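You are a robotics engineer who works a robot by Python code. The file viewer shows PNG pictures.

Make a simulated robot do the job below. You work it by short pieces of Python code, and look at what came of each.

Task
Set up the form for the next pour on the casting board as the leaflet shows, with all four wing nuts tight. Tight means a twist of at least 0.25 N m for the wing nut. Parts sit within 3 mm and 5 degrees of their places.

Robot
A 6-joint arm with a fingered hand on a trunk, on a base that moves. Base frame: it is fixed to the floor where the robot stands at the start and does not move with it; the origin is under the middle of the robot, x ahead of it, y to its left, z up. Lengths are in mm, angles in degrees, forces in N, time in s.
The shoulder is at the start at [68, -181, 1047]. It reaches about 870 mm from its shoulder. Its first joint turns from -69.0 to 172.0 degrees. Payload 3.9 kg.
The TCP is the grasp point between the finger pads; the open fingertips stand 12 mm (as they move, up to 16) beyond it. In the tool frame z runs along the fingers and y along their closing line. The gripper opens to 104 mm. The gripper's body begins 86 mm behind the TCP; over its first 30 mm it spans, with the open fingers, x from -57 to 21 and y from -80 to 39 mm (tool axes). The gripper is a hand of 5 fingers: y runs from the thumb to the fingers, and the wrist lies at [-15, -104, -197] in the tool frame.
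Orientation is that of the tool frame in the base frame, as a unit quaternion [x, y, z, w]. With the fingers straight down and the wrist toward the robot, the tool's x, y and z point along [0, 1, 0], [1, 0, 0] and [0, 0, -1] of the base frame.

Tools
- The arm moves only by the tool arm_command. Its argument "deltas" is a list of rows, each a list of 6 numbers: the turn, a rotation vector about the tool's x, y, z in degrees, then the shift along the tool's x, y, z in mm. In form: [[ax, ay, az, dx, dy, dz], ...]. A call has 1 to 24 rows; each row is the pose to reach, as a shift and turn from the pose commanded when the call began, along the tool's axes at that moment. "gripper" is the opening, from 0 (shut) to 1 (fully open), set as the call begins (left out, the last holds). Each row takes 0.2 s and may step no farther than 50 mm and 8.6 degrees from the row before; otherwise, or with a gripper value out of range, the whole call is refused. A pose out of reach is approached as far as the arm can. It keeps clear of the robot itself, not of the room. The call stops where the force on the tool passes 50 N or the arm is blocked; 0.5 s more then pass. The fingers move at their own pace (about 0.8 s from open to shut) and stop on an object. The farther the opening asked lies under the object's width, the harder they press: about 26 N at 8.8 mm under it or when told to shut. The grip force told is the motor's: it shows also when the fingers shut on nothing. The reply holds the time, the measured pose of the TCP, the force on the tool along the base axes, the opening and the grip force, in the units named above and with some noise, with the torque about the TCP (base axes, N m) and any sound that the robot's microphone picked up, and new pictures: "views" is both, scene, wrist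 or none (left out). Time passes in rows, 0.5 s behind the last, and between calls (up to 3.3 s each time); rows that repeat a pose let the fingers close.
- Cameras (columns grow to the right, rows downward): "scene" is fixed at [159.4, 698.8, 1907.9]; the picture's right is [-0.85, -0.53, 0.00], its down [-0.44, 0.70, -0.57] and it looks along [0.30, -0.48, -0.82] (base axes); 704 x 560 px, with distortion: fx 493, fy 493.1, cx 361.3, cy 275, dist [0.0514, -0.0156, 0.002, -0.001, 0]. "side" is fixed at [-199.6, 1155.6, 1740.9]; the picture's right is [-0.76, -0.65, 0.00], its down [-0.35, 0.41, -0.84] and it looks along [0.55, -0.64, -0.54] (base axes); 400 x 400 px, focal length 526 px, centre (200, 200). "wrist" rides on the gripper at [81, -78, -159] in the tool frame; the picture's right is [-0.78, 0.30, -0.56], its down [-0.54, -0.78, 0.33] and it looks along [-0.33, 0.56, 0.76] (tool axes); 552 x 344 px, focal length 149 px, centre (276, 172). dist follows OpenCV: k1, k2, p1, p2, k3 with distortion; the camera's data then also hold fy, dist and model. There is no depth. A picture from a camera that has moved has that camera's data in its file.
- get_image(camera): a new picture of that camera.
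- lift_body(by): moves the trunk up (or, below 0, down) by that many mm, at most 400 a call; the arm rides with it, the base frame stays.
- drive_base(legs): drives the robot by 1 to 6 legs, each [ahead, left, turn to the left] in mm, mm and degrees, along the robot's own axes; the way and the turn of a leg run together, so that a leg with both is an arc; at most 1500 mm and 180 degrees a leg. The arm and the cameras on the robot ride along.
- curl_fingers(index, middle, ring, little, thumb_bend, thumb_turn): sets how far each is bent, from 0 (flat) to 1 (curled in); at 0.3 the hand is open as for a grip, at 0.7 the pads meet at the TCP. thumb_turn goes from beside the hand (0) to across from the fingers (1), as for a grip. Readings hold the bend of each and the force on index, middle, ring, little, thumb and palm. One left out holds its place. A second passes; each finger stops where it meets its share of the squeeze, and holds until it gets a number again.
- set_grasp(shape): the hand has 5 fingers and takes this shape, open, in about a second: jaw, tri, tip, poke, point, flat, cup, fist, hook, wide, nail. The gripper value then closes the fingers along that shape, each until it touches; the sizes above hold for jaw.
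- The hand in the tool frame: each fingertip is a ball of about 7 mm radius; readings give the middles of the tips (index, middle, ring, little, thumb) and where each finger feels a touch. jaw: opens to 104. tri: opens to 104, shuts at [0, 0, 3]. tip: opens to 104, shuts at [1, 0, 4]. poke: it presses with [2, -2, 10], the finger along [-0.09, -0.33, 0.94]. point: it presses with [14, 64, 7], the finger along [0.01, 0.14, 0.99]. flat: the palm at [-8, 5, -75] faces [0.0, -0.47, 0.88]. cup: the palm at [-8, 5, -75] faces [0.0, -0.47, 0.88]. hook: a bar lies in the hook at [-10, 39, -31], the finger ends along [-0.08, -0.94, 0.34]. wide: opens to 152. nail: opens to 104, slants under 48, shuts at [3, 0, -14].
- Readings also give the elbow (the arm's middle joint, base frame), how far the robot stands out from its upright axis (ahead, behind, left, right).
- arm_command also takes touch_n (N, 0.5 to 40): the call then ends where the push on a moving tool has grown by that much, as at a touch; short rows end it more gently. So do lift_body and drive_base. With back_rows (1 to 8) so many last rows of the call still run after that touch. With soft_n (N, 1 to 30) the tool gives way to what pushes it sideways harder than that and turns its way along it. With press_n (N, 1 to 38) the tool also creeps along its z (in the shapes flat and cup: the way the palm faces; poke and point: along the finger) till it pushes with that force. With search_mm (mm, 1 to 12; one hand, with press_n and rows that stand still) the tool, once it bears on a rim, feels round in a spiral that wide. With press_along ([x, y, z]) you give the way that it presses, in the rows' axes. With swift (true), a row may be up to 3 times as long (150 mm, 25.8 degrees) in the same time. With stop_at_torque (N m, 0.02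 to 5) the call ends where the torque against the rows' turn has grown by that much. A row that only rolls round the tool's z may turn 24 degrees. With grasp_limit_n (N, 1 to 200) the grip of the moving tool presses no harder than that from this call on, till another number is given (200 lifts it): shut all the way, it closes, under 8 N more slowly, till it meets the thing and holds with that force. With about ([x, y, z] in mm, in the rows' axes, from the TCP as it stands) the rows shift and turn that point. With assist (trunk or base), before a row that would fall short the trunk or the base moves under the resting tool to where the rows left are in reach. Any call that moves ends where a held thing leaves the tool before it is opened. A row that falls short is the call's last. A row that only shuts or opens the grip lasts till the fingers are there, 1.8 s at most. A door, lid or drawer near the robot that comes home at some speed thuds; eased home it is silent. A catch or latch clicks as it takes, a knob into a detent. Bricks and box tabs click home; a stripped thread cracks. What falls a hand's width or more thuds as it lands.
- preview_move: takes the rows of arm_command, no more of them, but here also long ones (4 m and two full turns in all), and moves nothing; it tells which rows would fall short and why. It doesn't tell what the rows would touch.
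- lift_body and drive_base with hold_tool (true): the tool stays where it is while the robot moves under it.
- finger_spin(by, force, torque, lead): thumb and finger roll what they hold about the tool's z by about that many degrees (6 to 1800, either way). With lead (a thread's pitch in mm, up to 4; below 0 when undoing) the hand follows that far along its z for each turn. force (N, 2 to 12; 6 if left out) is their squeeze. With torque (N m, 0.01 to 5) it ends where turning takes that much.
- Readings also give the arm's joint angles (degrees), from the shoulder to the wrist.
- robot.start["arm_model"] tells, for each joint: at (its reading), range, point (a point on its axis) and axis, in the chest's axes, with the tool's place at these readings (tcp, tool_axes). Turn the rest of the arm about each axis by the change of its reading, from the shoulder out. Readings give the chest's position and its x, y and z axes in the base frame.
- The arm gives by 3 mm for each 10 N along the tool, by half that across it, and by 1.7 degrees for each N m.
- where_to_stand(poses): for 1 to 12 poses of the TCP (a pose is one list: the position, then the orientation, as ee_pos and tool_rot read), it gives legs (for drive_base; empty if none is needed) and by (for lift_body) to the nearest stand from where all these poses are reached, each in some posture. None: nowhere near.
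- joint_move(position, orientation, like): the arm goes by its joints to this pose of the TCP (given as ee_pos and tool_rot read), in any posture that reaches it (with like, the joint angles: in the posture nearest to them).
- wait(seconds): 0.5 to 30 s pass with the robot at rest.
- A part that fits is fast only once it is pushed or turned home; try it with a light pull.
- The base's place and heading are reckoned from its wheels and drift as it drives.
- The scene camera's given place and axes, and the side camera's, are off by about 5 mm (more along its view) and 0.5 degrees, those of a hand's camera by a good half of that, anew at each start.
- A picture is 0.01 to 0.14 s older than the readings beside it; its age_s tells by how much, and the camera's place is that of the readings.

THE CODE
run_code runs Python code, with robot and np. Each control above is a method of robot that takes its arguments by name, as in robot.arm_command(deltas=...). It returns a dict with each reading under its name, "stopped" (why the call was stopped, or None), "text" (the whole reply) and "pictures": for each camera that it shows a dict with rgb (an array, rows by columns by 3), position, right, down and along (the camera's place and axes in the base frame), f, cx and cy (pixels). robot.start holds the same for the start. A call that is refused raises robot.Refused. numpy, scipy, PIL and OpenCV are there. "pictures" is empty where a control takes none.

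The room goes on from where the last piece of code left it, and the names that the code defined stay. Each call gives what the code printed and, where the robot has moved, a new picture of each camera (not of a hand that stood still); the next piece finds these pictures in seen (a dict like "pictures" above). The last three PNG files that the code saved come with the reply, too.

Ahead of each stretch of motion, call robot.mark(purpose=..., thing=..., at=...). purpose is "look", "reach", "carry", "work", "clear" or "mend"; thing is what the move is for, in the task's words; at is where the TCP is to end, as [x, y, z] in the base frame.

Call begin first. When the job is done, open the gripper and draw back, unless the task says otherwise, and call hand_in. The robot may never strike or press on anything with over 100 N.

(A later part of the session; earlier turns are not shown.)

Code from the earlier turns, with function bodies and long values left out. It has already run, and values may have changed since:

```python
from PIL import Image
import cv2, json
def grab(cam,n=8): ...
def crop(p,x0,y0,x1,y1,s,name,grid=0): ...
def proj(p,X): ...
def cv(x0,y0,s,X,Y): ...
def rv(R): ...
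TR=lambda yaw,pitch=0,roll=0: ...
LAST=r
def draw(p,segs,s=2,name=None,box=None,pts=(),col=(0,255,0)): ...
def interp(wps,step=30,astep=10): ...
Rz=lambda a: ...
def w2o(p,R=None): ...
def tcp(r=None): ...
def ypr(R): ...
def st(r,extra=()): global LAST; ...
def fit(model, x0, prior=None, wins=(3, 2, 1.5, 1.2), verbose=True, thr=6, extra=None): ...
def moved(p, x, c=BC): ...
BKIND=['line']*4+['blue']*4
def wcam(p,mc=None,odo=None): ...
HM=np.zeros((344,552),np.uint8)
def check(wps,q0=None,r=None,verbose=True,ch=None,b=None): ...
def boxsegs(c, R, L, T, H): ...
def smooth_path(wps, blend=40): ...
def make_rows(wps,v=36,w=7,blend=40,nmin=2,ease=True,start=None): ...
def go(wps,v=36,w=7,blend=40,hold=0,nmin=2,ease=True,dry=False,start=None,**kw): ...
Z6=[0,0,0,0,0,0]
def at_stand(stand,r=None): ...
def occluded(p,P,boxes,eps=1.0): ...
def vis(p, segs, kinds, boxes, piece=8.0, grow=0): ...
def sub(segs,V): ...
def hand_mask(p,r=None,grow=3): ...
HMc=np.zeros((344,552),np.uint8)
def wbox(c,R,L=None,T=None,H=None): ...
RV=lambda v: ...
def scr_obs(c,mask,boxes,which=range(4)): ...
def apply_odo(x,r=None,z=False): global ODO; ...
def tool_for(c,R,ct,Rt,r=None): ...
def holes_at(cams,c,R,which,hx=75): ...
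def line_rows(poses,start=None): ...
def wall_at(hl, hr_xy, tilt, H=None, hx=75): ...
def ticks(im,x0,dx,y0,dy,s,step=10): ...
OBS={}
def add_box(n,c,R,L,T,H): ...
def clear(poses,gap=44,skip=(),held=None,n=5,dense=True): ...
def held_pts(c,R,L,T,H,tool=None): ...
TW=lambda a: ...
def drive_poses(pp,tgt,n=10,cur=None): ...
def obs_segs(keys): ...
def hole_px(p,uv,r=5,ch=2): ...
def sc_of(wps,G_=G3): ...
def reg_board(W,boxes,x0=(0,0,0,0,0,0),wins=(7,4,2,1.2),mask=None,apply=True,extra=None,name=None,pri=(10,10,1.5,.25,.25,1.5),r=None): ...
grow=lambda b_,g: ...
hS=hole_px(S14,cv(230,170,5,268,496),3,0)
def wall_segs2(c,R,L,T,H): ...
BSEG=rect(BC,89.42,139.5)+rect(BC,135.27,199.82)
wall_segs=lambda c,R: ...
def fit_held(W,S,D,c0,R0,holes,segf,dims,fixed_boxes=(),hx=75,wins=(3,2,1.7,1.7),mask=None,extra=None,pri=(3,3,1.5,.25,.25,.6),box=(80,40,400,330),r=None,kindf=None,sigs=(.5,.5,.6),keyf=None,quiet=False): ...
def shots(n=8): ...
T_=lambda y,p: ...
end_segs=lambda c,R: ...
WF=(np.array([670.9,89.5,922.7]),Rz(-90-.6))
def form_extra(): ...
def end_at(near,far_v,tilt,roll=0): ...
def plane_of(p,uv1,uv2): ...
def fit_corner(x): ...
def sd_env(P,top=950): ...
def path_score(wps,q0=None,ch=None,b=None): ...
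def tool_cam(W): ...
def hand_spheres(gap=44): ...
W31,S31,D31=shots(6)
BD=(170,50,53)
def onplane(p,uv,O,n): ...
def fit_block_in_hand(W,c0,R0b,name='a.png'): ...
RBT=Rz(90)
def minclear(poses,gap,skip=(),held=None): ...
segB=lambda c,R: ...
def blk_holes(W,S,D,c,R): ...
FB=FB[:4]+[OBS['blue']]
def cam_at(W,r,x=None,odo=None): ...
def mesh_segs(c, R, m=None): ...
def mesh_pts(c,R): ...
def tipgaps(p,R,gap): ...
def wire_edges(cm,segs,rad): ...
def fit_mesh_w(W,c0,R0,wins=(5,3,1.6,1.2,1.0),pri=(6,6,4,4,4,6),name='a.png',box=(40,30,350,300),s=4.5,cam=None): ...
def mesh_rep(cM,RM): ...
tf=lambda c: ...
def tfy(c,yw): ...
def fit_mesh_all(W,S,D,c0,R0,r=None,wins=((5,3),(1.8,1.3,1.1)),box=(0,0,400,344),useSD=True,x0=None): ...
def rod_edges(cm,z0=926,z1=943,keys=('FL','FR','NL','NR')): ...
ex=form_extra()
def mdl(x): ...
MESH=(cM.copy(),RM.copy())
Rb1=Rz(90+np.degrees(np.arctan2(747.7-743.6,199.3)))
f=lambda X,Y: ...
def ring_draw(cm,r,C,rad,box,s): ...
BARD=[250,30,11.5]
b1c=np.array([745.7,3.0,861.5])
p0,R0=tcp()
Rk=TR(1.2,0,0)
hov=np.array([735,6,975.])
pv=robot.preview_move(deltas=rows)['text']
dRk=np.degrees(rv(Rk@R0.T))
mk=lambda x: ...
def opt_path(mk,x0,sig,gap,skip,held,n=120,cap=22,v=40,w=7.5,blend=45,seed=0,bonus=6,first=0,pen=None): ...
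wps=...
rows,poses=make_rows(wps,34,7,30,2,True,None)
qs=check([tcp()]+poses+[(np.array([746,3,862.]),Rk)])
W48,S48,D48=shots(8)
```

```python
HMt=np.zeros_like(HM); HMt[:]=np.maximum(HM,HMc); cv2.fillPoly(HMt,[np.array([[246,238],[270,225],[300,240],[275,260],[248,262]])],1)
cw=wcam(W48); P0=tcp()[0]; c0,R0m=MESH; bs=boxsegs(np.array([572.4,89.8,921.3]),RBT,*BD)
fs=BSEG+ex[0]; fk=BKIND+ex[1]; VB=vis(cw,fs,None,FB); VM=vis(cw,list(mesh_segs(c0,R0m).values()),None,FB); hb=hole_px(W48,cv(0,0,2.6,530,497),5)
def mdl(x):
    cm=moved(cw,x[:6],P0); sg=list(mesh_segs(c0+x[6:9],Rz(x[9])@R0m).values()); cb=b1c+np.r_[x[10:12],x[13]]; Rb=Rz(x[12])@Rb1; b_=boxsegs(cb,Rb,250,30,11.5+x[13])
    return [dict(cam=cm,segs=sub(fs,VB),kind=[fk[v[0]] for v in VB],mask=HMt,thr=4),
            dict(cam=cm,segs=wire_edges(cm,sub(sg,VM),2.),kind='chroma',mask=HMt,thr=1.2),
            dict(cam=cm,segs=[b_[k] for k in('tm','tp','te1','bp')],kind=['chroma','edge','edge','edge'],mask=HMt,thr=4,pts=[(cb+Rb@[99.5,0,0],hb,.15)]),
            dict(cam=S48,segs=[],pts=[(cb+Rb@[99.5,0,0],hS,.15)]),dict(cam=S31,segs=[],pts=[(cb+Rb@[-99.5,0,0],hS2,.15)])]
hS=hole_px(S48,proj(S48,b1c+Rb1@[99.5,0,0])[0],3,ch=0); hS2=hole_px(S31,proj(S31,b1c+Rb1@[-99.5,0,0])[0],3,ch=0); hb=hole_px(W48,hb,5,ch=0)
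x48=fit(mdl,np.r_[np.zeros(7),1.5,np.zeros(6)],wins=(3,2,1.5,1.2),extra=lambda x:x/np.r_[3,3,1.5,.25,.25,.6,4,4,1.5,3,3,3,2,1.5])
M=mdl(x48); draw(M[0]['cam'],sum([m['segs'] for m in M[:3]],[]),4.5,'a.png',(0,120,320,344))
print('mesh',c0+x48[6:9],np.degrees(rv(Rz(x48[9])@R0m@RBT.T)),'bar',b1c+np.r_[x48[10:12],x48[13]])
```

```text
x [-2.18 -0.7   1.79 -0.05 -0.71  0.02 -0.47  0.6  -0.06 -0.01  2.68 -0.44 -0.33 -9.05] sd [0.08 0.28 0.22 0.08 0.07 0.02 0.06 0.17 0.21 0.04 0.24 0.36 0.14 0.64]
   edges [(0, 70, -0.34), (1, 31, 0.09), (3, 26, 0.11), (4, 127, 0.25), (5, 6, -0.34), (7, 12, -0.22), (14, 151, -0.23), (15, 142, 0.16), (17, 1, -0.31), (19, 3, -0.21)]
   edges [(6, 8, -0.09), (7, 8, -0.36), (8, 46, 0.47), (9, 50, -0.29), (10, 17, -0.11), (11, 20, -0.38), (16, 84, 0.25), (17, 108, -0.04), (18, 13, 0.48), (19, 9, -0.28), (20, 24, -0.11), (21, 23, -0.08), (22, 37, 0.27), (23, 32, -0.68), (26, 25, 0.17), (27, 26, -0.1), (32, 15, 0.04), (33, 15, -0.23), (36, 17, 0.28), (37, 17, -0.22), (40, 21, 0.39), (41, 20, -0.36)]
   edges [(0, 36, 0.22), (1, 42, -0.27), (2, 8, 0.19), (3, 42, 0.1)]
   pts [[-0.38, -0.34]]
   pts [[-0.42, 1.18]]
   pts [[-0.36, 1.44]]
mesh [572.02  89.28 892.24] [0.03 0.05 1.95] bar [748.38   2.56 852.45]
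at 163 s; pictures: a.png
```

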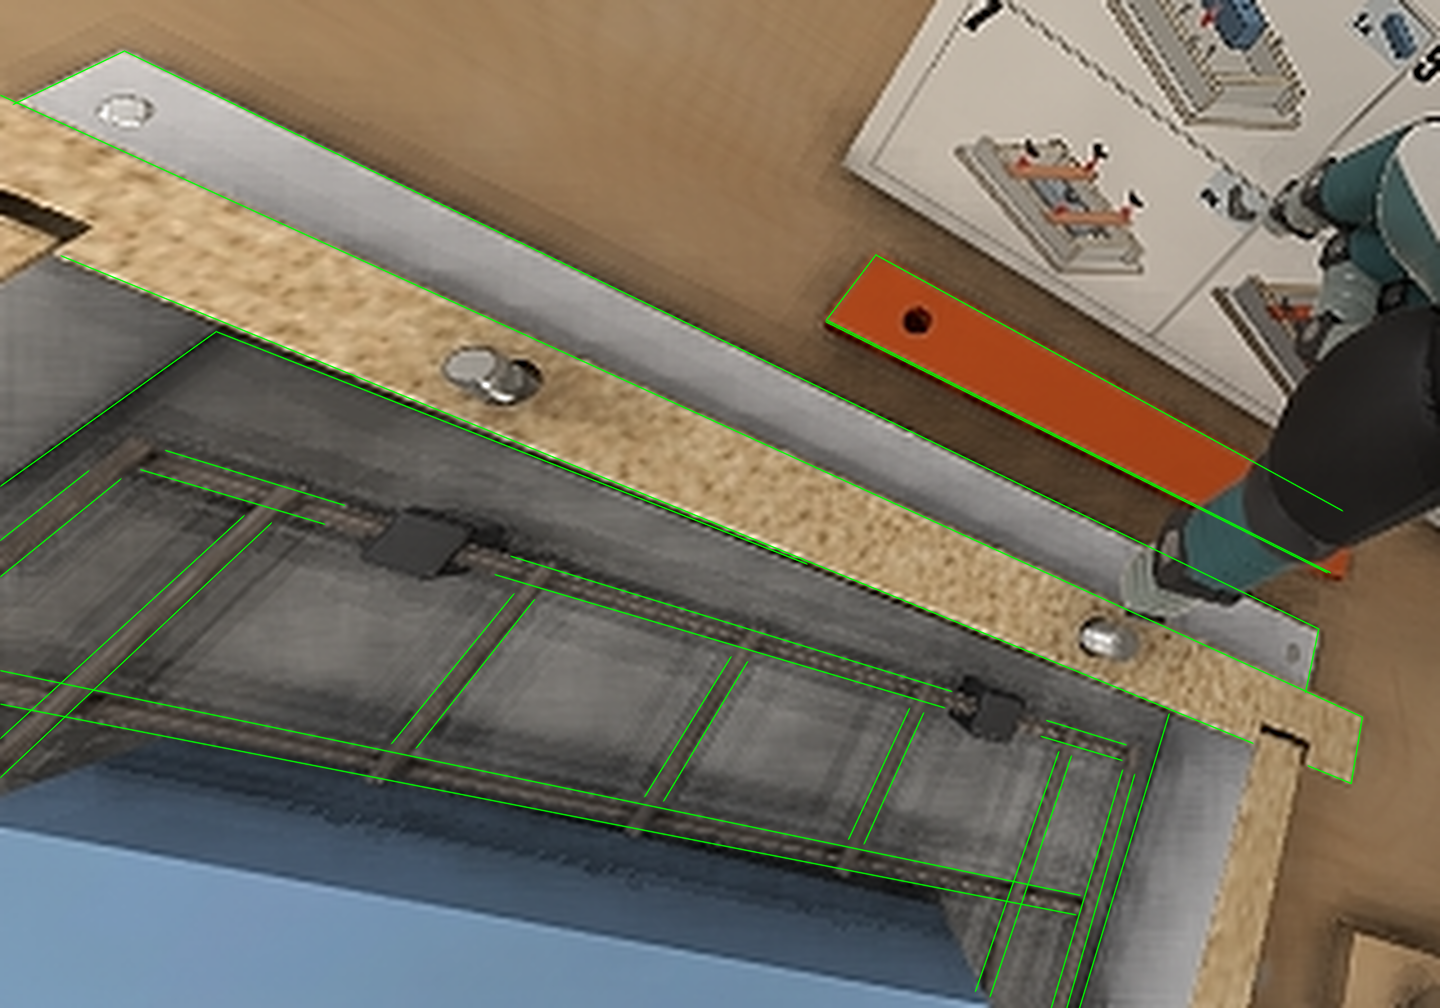

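```python
apply_odo(np.r_[-1.2,-.7,0,0,0,0]); pk=np.array([746.7,3.0,862.])
go([(pk+[0,0,60],Rk),(pk+[0,0,25],Rk)],v=30,blend=25,gripper=0.375,hold=1); print(LAST['fingertips'])
W49,S49,D49=shots(6); cw=wcam(W49); P0=tcp()[0]
HMp=np.maximum(HM,HMc).copy()
VB=vis(cw,fs,None,FB); hb=hole_px(W49,proj(cw,b1c+Rb1@[99.5,0,0])[0],6,ch=0); hS=hole_px(S49,proj(S49,b1c+Rb1@[99.5,0,0])[0],3,ch=0)
def mdl(x):
    cm=moved(cw,x[:6],P0); cb=b1c+np.r_[x[6:8],x[9]]; Rb=Rz(x[8])@Rb1; b_=boxsegs(cb,Rb,250,30,11.5+x[9])
    return [dict(cam=cm,segs=sub(fs,VB),kind=[fk[v[0]] for v in VB],mask=HMt,thr=4),
            dict(cam=cm,segs=[b_[k] for k in('tm','tp','te1')],kind='edge',mask=HMt,thr=4,pts=[(cb+Rb@[99.5,0,0],hb,.15)]),
            dict(cam=S49,segs=[],pts=[(cb+Rb@[99.5,0,0],hS,.15)]),dict(cam=S31,segs=[],pts=[(cb+Rb@[-99.5,0,0],hS2,.15)])]
x49=fit(mdl,np.zeros(10),wins=(3,2,1.5,1.2),extra=lambda x:x/np.r_[3,3,1.5,.25,.25,.6,3,3,2,1.])
M=mdl(x49); draw(M[0]['cam'],sum([m['segs'] for m in M[:2]],[]),5.5,'a.png',(110,110,350,300))
```

```text
check: joint margin 53, self 182 mm, room 86 mm, |q6| 48 end q [  5.  48.  74.  39. -48.  16.]
stop: None | t 166.9 | tcp [747.3   3.8 886.6] ypr [1.25 0.01 0.16] | F [-0.6, -0.9, -0.5] M [-0.02, 0.02, 0.01] | gap 38.7 grip 0.0 [0.0, 0.1, 0.0, 0.1, 0.0, 0.0] | q [4.7, 48.5, 0.0, 75.1, 38.6, -48.9, 16.4] | base [ 94.7 365.8  24.9]
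    joints allow a turn about the tool's z of : [100.0, -50.0]
[[0.8, 25.9, 3.5], [-8.6, -4.7, -47.2], [-25.0, -7.7, -56.0], [-35.9, -7.6, -62.2], [-0.2, -27.8, 3.1]]
x [ 0.99  0.18  2.8  -0.71 -1.69  0.2   0.7  -1.62 -0.08  0.15] sd [0.05 0.37 0.28 0.13 0.06 0.02 0.25 0.35 0.08 0.62]
   edges [(0, 21, 0.07), (3, 156, 0.02), (4, 6, -1.18), (12, 163, -0.03), (13, 163, 0.01)]
   edges [(0, 53, 0.08), (1, 60, -0.08), (2, 12, -0.13)]
   pts [[0.19, 0.01]]
   pts [[0.12, -0.87]]
   pts [[0.06, -0.83]]
at 167 s; pictures: scene, wrist, side, a.png
```

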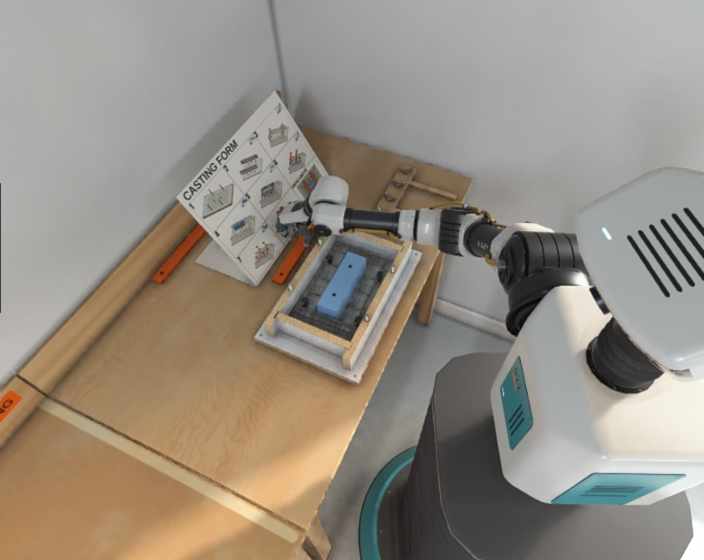

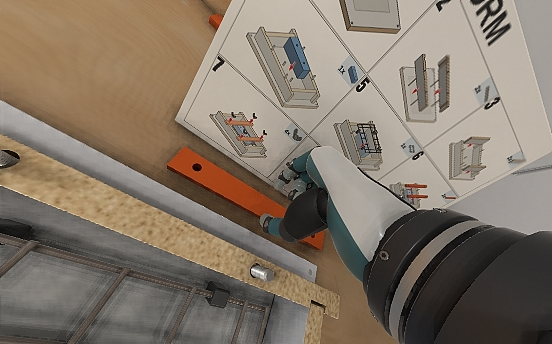

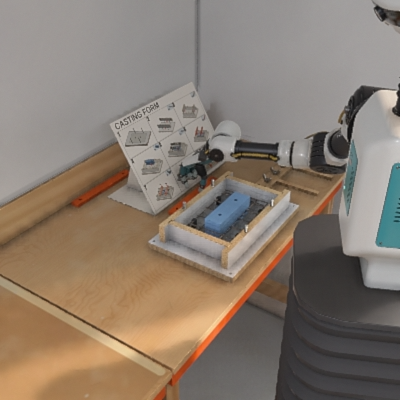

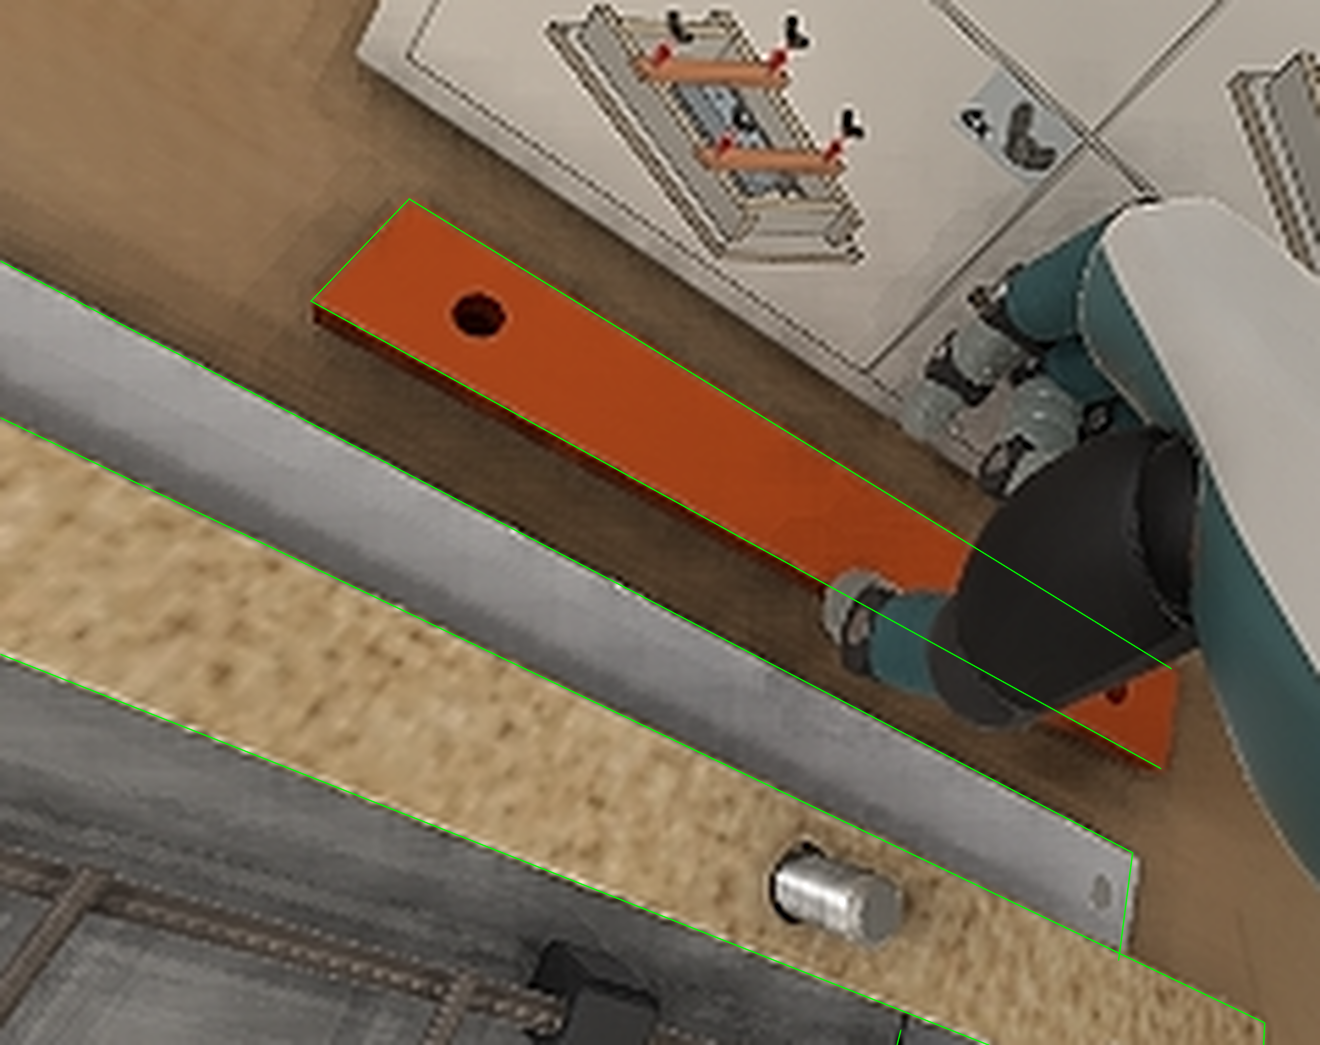

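```python
def mdl(x):
    cm=moved(cw,x[:6],P0); cb=b1c+np.r_[x[6:8],x[9]]; Rb=Rz(x[8])@Rb1; b_=boxsegs(cb,Rb,250,30,11.5+x[9]); w_=wall_segs(WF[0]+[x[10],0,x[11]],Rz(x[12])@WF[1])
    return [dict(cam=cm,segs=sub(BSEG,VB),kind=[BKIND[v[0]] for v in VB],mask=HMt,thr=4),
            dict(cam=cm,segs=[b_[k] for k in('tm','tp','te1','te0')]+[w_['tp'],w_['tm']],kind=['edge']*4+['chroma']*2,mask=HMt,thr=4,pts=[(cb+Rb@[99.5,0,0],hb,.15),(np.array([671.6,15.1,946+x[13]]),cv(110,110,5.5,879,911),.3)]),
            dict(cam=S49,segs=[],pts=[(cb+Rb@[99.5,0,0],hS,.2)]),dict(cam=S31,segs=[],pts=[(cb+Rb@[-99.5,0,0],hS2,.2)])]
VB=vis(cw,BSEG,None,FB)
x49=fit(mdl,np.zeros(14),wins=(3,2,1.5,1.2),extra=lambda x:x/np.r_[3,3,1.5,.25,.25,.6,3,3,2,1.,1.5,1,.4,1])
M=mdl(x49); print(proj(M[0]['cam'],[671.6,15.1,946]),cv(110,110,5.5,879,911)); cb=b1c+np.r_[x49[6:8],x49[9]]
Pt=P0+x49[:3]; print('bar',cb,'tcp true',Pt,'bar rel. tcp in the reading frame',RV(-x49[3:6])@(cb-Pt))
```

```text
x [ 1.83  0.27  1.11  0.12 -0.46  0.46  0.73 -0.94 -0.12 -0.88  1.2   1.43  0.28 -0.68] sd [0.17 0.75 0.78 0.13 0.2  0.04 0.28 0.77 0.07 0.87 0.18 1.04 0.04 0.59]
   edges [(0, 20, -0.0), (3, 156, 0.03), (4, 9, -0.03)]
   edges [(0, 54, 0.01), (1, 61, 0.01), (2, 12, -0.06), (3, 7, -0.15), (4, 163, 0.01), (5, 162, 0.0)]
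   pts [[0.07, -0.03], [0.01, 0.15]]
   pts [[0.01, -0.46]]
   pts [[-0.02, -0.42]]
[[269.95 275.57]] [269.41 275.23]
bar [746.43   2.06 860.62] tcp true [749.17   4.1  887.71] bar rel. tcp in the reading frame [ -2.97  -2.07 -27.07]
at 167 s; pictures: none, as the robot has not moved
```

```python
WF=(WF[0]+[1.0,0,0],Rz(.2)@WF[1]); OBS['wF']=wbox(*WF); FB[1]=OBS['wF'] if abs(FB[1][0][0]-671)<5 else FB[1]; print([f_[0].round(1) for f_ in FB]); ex=form_extra(); fs=BSEG+ex[0]
apply_odo(np.r_[1.8,.3,0,0,0,.3]); P,R=tcp(); b1c=cb.copy(); Rb1=Rz(x49[8])@Rb1
tg=P+[-1.9,-1.6,0]; Rk=TR(1.1,0,0)
st(robot.arm_command(deltas=line_rows([(np.r_[tg[:2],z],Rk) for z in(879,872,867,864,862.5,861,860)]),touch_n=3),extra=('fingertips',))
W50=grab('wrist',4); crop(W50,200,130,350,270,8,'a.png')
```

```text
[array([472.4,  90.6, 895.4]), array([671.9,  89.5, 895.6]), array([572.8, 239.4, 894.8]), array([570.1, -58.9, 894.8]), array([571.8,  89.6, 894.8])]
stop: stopped in row 7: the force on the tool changed by as much as was asked; the commanded pose now lies on the row's line, as far along as the tool got | t 169.3 | tcp [747.9   2.  861.9] ypr [ 1.23  0.07 -0.09] | F [-0.3, 0.1, 1.5] M [0.06, -0.07, 0.01] | gap 36.7 grip 0.1 [1.7, 0.0, 0.0, 0.1, 0.1, 0.0] | q [6.2, 45.7, 0.0, 70.6, 37.3, -46.3, 13.9] | base [ 94.6 362.7  25.2]
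    fingertips : [[0.3, 25.8, 5.2], [-8.6, -4.7, -47.2], [-25.0, -7.7, -56.0], [-35.9, -7.6, -62.2], [-0.2, -27.8, 3.1]]
    touch : [[2.6, 27.4, 13.3], None, None, None, None]
    joints allow a turn about the tool's z of : [100.0, -40.0]
    stopped in row 7 : the force on the tool changed by as much as was asked; the commanded pose now lies on the row's line, as far along as the tool got
at 169 s; pictures: scene, wrist, side, a.png
```

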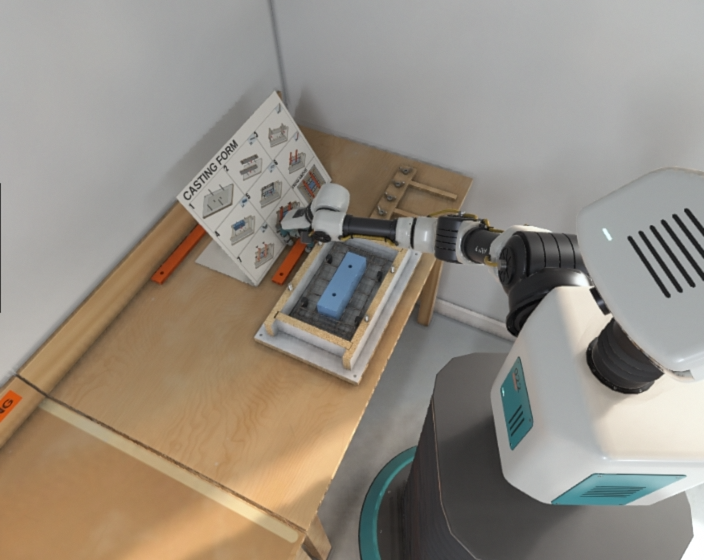

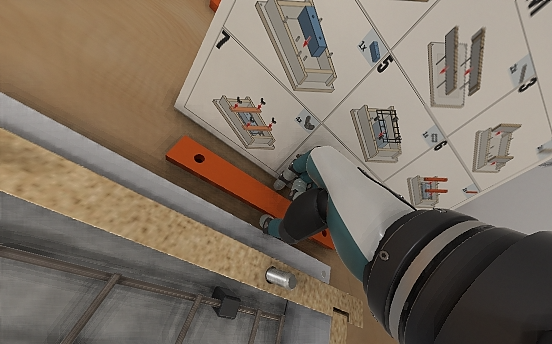

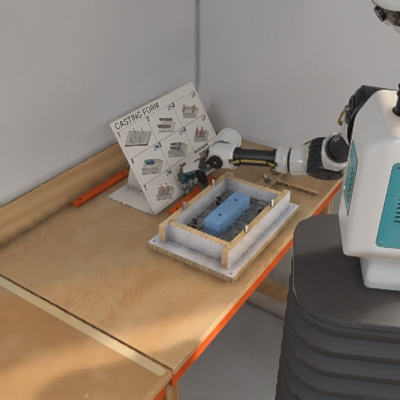

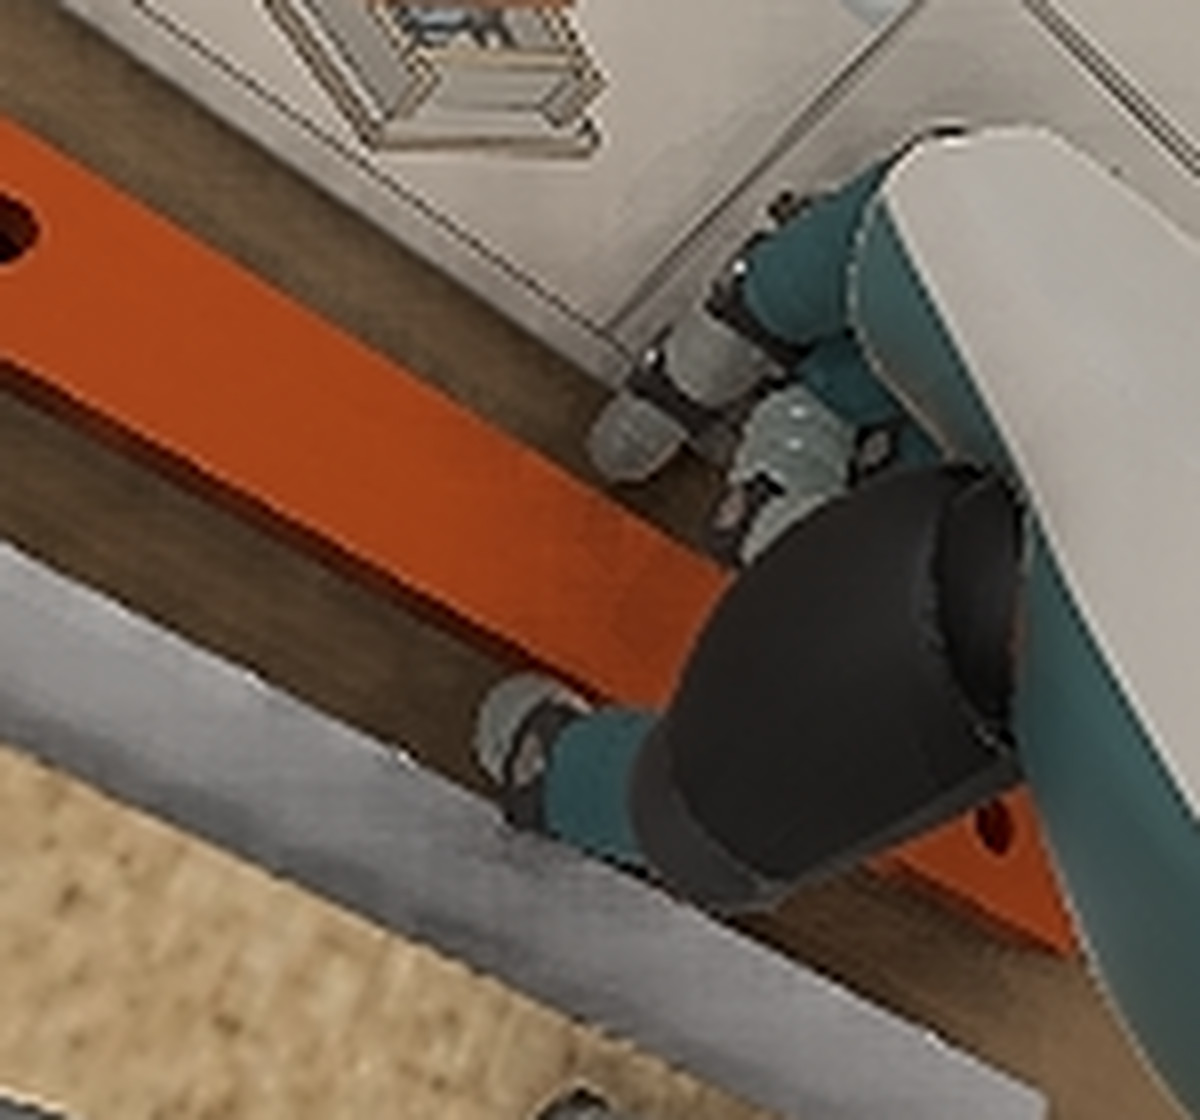

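```python
st(robot.arm_command(deltas=[Z6]*3,gripper=0.0,grasp_limit_n=20),extra=('fingertips',))
P,R=tcp(); Tb=(R.T@(b1c+[0,0,-1.0]-P),R.T@Rb1); print(Tb[0])
if min(LAST['finger forces'][0],LAST['finger forces'][4])>6 and LAST['finger_gap']>15:
    robot.mark(purpose='carry',thing='first clamp bar',at=w2o([572.2,165.1,934]).tolist())
    go([(P+[-1,0,20],R),(P+[-4,6,60],R)],v=22,blend=10,hold=2); print(LAST['fingertips'],LAST.get('mean force'))
W51,S51,D51=shots(6); P,R=tcp(); c0,R0b=P+R@Tb[0],R@Tb[1]; sgs=list(boxsegs(c0,R0b,*BARD).values())
draw(wcam(W51),sgs,5.5,'a.png',(110,110,350,300)); Image.fromarray(np.hstack([draw(S51,sgs,7,None,(250,180,360,300)),draw(D51,sgs,7,None,(140,120,250,240))])).save('b.png')
```

```text
stop: None | t 170.9 | tcp [748.    3.7 862.1] ypr [ 1.14  0.08 -0.09] | F [-0.8, 0.5, 2.4] M [0.06, -0.08, 0.04] | gap 23.1 grip 20.1 [22.0, 0.0, 0.0, 0.1, 19.8, 0.1] | q [6.1, 45.7, 0.0, 70.7, 37.3, -46.2, 14.0] | base [ 94.6 362.7  25.2]
    mean force : [0.49, 0.26, 1.98]
    fingertips : [[3.5, 17.7, 3.6], [-9.1, -2.8, -54.1], [-25.2, -6.5, -60.6], [-35.6, -7.0, -67.1], [-2.7, -21.0, 2.6]]
    touch : [[2.0, 13.9, 5.3], None, None, None, [-2.0, -16.2, 2.0]]
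    joints allow a turn about the tool's z of : [100.0, -40.0]
[-1.59 -1.58  2.48]
  check: joint margin 55, self 171 mm, room 61 mm, |q6| 46 end q [  1.  53.  82.  40. -51.  23.]
stop: None | t 172.8 | tcp [743.9   7.  922.7] ypr [ 1.14  0.16 -0.01] | F [-0.5, 0.5, -0.5] M [0.0, -0.01, -0.02] | gap 22.2 grip 20.2 [19.9, 0.1, 0.1, 0.0, 19.9, 0.1] | q [0.4, 53.8, 0.0, 83.1, 39.8, -51.6, 23.7] | base [ 94.6 362.7  25.2]
    mean force : [0.07, 0.37, -0.64]
    touch : [[2.4, 13.3, 3.6], None, None, None, [3.0, -16.1, 2.7]]
    joints allow a turn about the tool's z of : [110.0, -60.0]
[[2.4, 18.7, 3.7], [-9.0, -3.4, -59.8], [-24.9, -3.3, -66.1], [-37.3, -6.2, -71.2], [2.7, -21.6, 2.0]] [0.07, 0.37, -0.64]
at 173 s; pictures: scene, wrist, side, a.png, b.png
```

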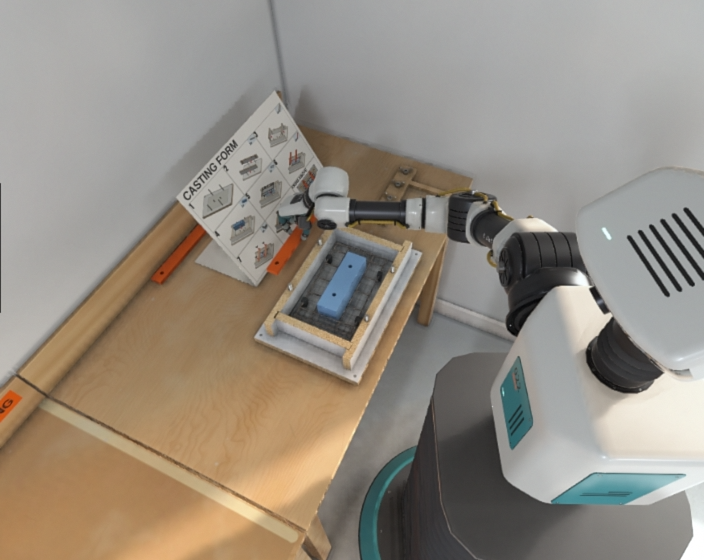

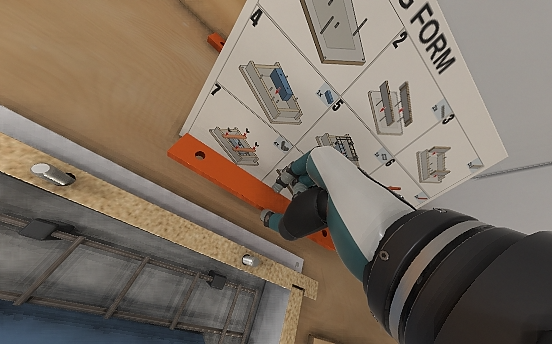

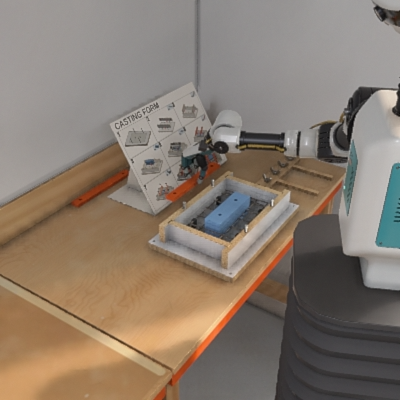

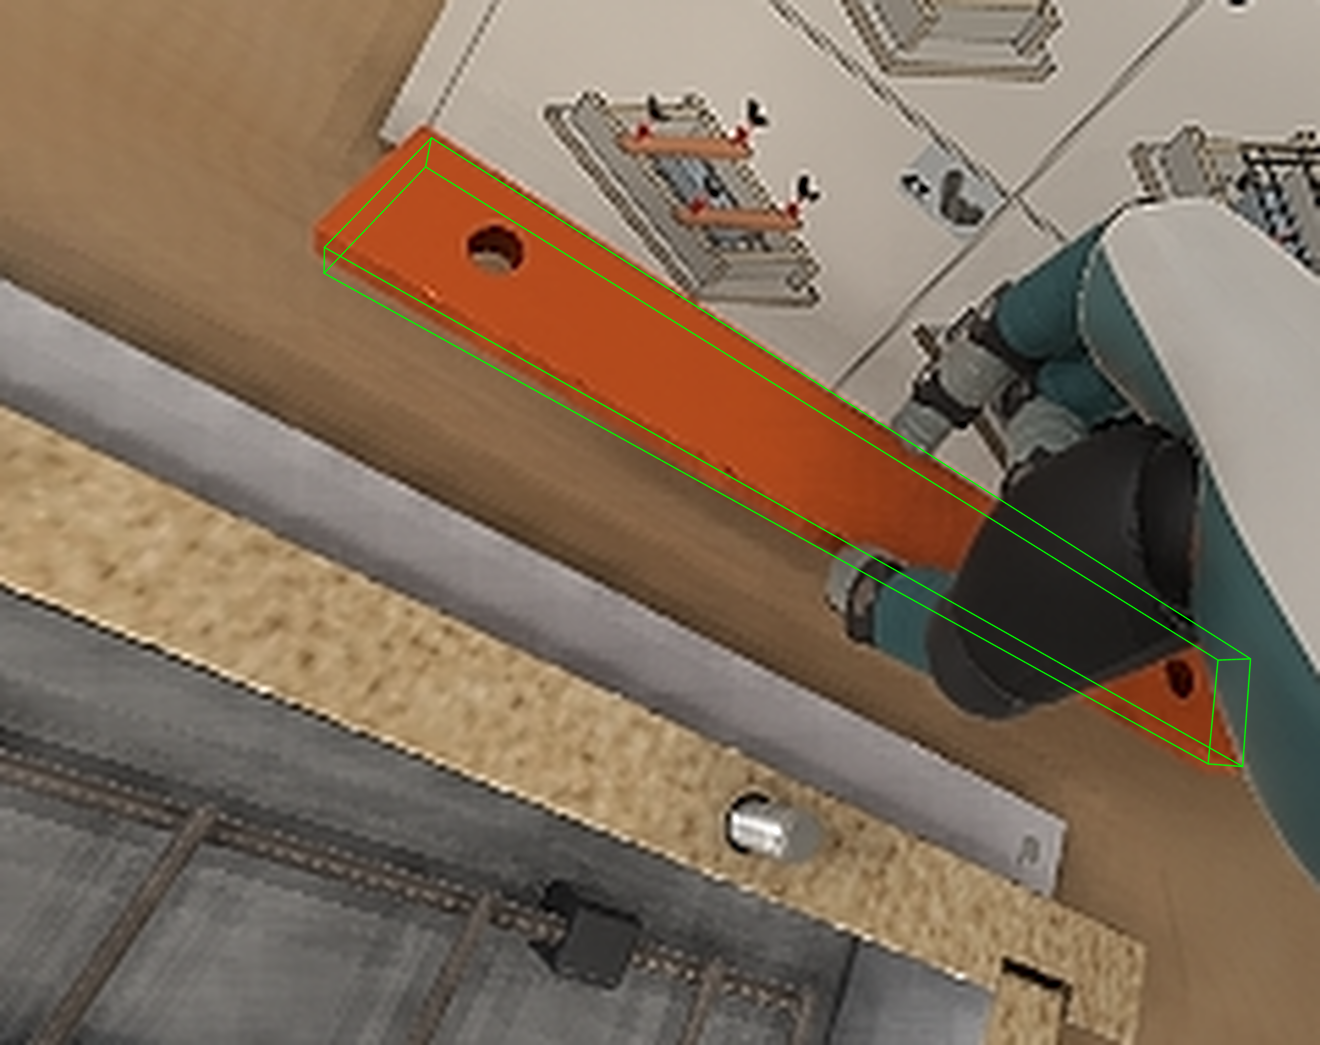

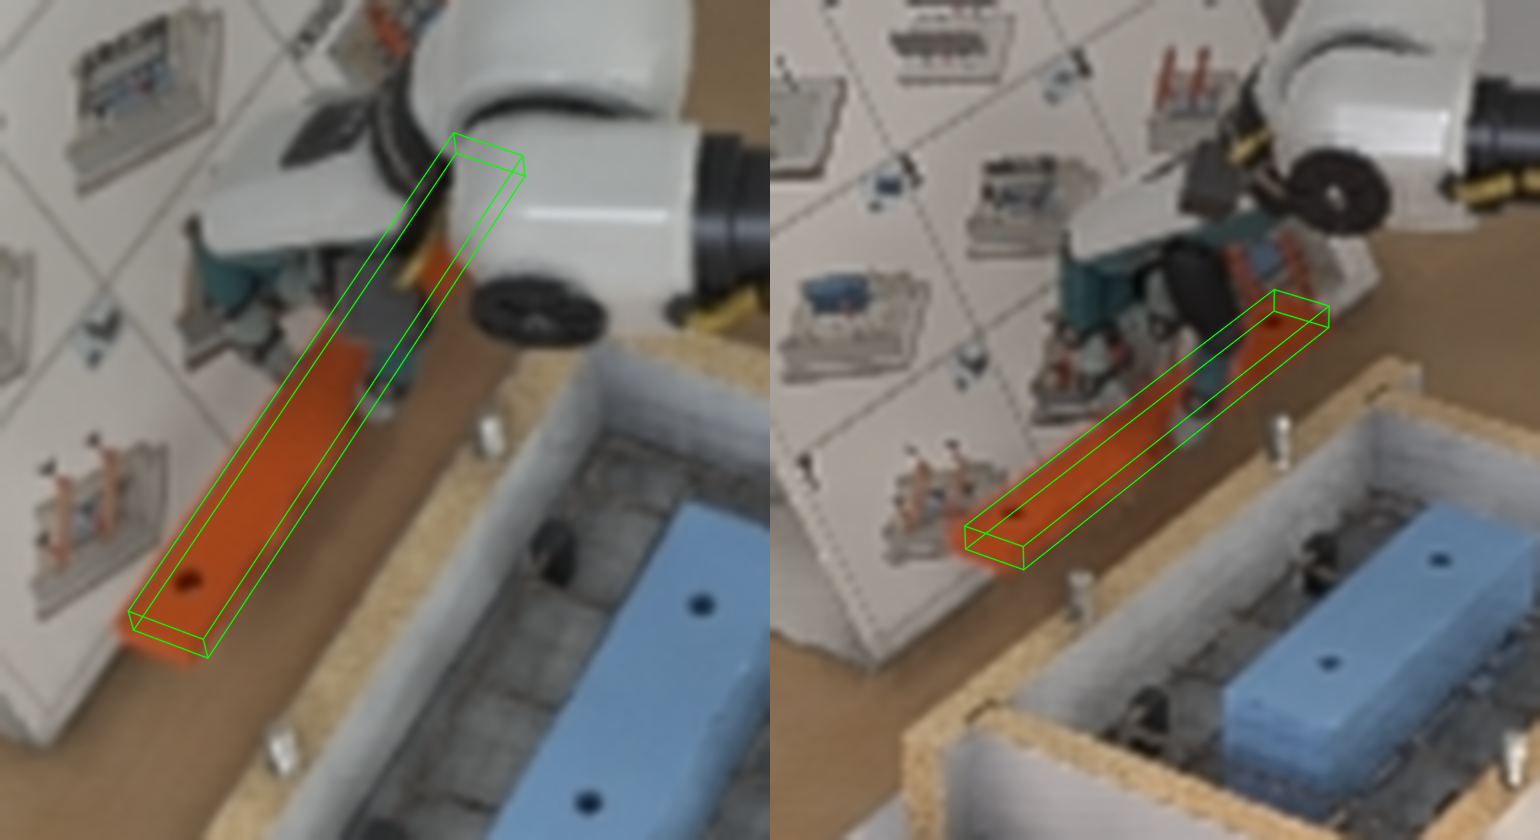

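```python
def hole_rg(p,uv,r=6):
    im=p['f32'][...,0]-p['f32'][...,1]; u,v=uv
    for it in range(8):
        iu,iv=int(round(u)),int(round(v)); w_=im[iv-r:iv+r+1,iu-r:iu+r+1]; yy,xx=np.mgrid[iv-r:iv+r+1,iu-r:iu+r+1]
        ins=np.hypot(xx-u,yy-v)<=r; bg=np.percentile(w_[ins],80); d_=np.clip((bg-w_)/bg-.12,0,.22)*ins; u,v=(d_*xx).sum()/d_.sum(),(d_*yy).sum()/d_.sum()
    return np.array([u,v])
def hole_r(p,uv,r=6):
    # dark or pale spot in the orange: use the red channel and the redness together
    f=p['f32']; im=f[...,0]-np.maximum(f[...,1],f[...,2]); return hole_rg(p,uv,r)
cw=wcam(W51); h1=hole_rg(W51,cv(110,110,5.5,495,249),7); h0=hole_px(W51,cv(110,110,5.5,1179,678),3,ch=0); print(h1,h0,cv(110,110,5.5,495,249),cv(110,110,5.5,1179,678))
pose=lambda x:(c0+x[:3],RV(x[3:])@R0b)
def mdl(x):
    c,R_=pose(x); b_=boxsegs(c,R_,*BARD)
    return [dict(cam=cw,segs=[b_[k] for k in('tm','te1','bp')],kind='chroma',mask=HMt,thr=4,pts=[(c+R_@[99.5,0,0],h1,.15),(c+R_@[-99.5,0,0],h0,.25)])]
x51=fit(mdl,np.zeros(6),wins=(4,2,1.5,1.2),extra=lambda x:x/np.r_[3,3,1.5,3,3,3]); c1,R1=pose(x51); P,R=tcp(); Tb=(R.T@(c1-P),R.T@R1); print(Tb[0],np.degrees(rv(R1@RBT.T)))
draw(cw,mdl(x51)[0]['segs'],5.5,'a.png',(110,110,350,300),pts=[c1+R1@[99.5,0,0],c1+R1@[-99.5,0,0]])
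hpts=held_pts(c1,R1,*BARD); RBL=Rz(180)
tb=lambda c,yw:tool_for(c1,R1,c,Rz(yw))
wps=[tb([730,30,975.],95),tb([630,130,985.],150),tb([572.2,165.1,980.],180),tb([572.2,165.1,967.],180)]
rows,poses=make_rows(wps,36,7.5,40,2,True,None); clear([tcp()]+poses,gap=30,held=hpts,skip=('bar1',)); check([tcp()]+poses+[tb([572.2,165.1,934.],180)]); print(len(rows),robot.preview_move(deltas=rows)['text'][:80])
```

```text
[199.64 155.04] [324.38 233.45] [199.59 154.86] [323.95 232.86]
x [ 0.31  4.53 -0.96 -1.8   0.49 -1.81] sd [0.23 0.19 0.39 0.28 1.23 0.14]
   edges [(0, 59, -0.04), (1, 13, 0.09), (2, 64, 0.05)]
   pts [[-0.01, -0.06], [-0.1, -0.64]]
[ 2.94 -1.17  3.45] [-1.71  0.58 -0.75]
  clear: [('rodNL', 15, 'held'), ('rodFL', 15, 'held'), ('rodFR', 23, [2, -37, -35]), ('wF', 27, [0, -32, -18]), ('wN', 33, 'held')]
  UNREACHED [697.75  62.29 981.8 ] 5.7507769125140555 [-26.  85.   0. 100.  70. -28.  18.]
  UNREACHED [691.36  68.95 982.45] 3.8338636031308293 [-32.  91.   0. 101.  76. -22.  15.]
  UNREACHED [684.97  75.61 983.1 ] 27.141450492232664 [-31.  90.   0. 103.  78. -22.  11.]
  UNREACHED [678.58  82.28 983.75] 32.48931998823266 [-31.  91.   0. 103.  80. -22.   7.]
  UNREACHED [672.19  88.94 984.4 ] 22.053479110744806 [-15.  74.   0. 103.  74. -42.  -2.]
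  UNREACHED [665.8   95.6  985.05] 24.357672591344294 [-27.  89.   0. 105.  90. -27.  -9.]
  UNREACHED [659.41 102.26 985.7 ] 11.574524610178981 [-33.  98.   0. 105. 102. -19. -16.]
  UNREACHED [653.02 108.92 986.35] 6.827667321917669 [-26.  89.   0. 104.  96. -29. -19.]
  UNREACHED [646.6  115.42 986.91] 4.966118205825113 [-31.  98.   0. 103. 116. -25. -34.]
  UNREACHED [640.17 121.92 987.47] 3.77988393643038 [-32. 101.   0. 103. 125. -24. -43.]
  UNREACHED [633.53 127.49 987.52] 2.529227546477476 [-33. 103.   0. 103. 132. -24. -51.]
  UNREACHED [626.89 133.06 987.58] 1.1599187395884267 [-33. 104.   0. 103. 135. -25. -56.]
  check: joint margin 29, self 198 mm, room 121 mm, |q6| 19 end q [ -9.  64. 105.  96. -68. -60.]
15 would fall short: row 5, 6, 7, 8, 9, 10, 11, 12, 13, 14 (row 5: the arm can't ta
at 173 s; pictures: scene, wrist, side, a.png
```

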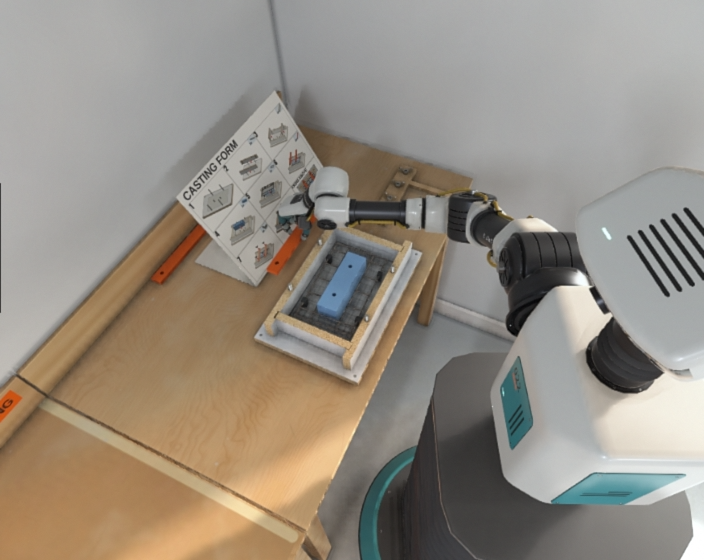

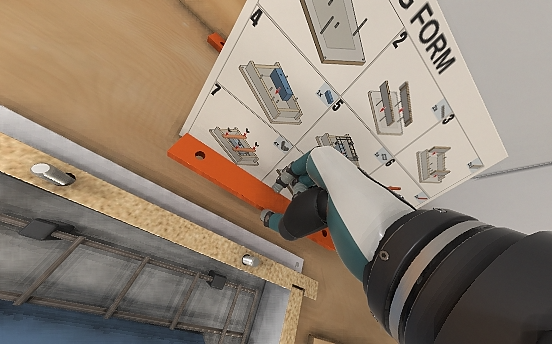

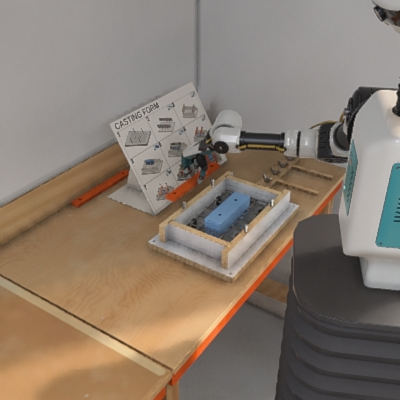

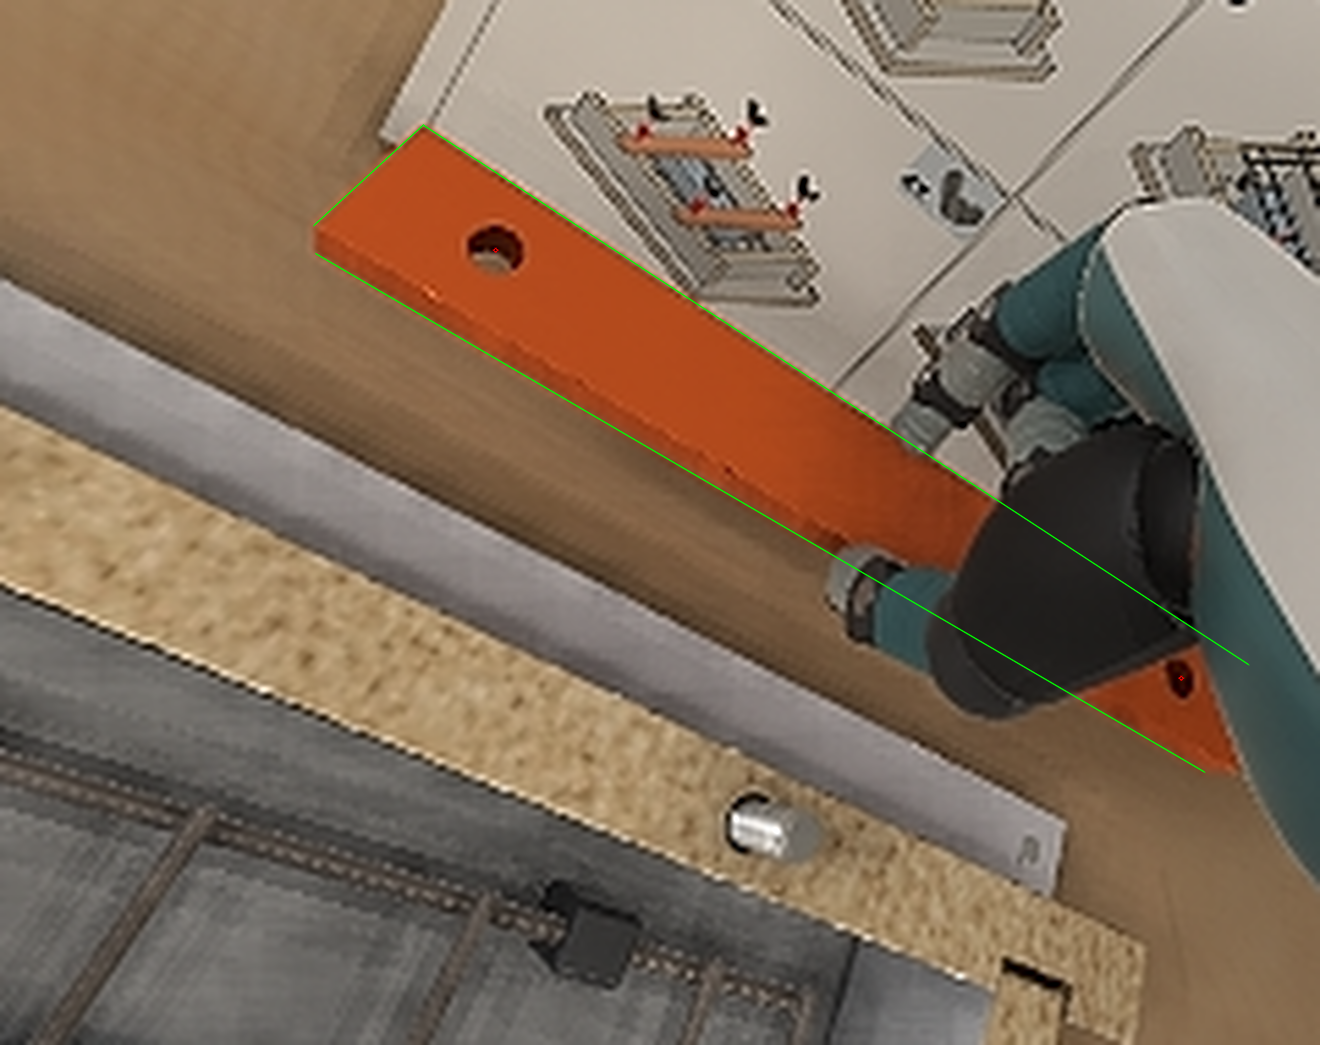

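```python
mk=lambda x:[tb(x[0:3],x[3]),tb(x[4:7],x[7]),tb([572.2+x[8],165.1+x[9],978.],177),tb([572.2,165.1,966.],180)]
wps=opt_path(mk,[725,110,975,93,650,200,982,140,5,5],[10,12,4,3,10,12,4,5,3,3],30,('bar1','rodFL_',),hpts,n=140,cap=14,v=36,w=7.5,blend=40,bonus=0,first=1)
rows,poses=make_rows(wps,36,7.5,40,2,True,None); clear([tcp()]+poses,gap=30,held=hpts,skip=('bar1',)); check([tcp()]+poses+[tb([572.2,165.1,934.],180)]); print(len(rows),robot.preview_move(deltas=rows)['text'][:80])
print([((p+R@Tb[0]).round().tolist(),round(ypr(R)[0])) for p,R in poses])
```

```text
[715.17 102.26 977.84 100.59 651.4  177.53 976.74 144.11  -2.03  -1.85] (np.float64(33.8), (np.float64(13.901438774457844), 'rodNL'), 15)
  clear: [('rodNL', 14, 'held'), ('rodFL', 14, 'held'), ('rodFR', 22, [1, -34, -26]), ('wF', 24, 'held'), ('wN', 32, 'held')]
  check: joint margin 34, self 198 mm, room 121 mm, |q6| 51 end q [ -9.  64. 105.  96. -68. -60.]
15 every row is in reach
fingertips at the last pose, as now bent (base frame): [[5
[([738.0, 26.0, 929.0], 3), ([729.0, 55.0, 948.0], 7), ([720.0, 84.0, 966.0], 11), ([708.0, 110.0, 977.0], 18), ([697.0, 124.0, 978.0], 25), ([686.0, 137.0, 977.0], 33), ([675.0, 150.0, 977.0], 40), ([664.0, 163.0, 977.0], 47), ([652.0, 172.0, 977.0], 55), ([636.0, 175.0, 977.0], 62), ([618.0, 172.0, 977.0], 70), ([599.0, 168.0, 978.0], 77), ([581.0, 165.0, 978.0], 84), ([571.0, 164.0, 974.0], 90), ([572.0, 165.0, 966.0], 92)]
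at 173 s; pictures: scene, wrist, side
```

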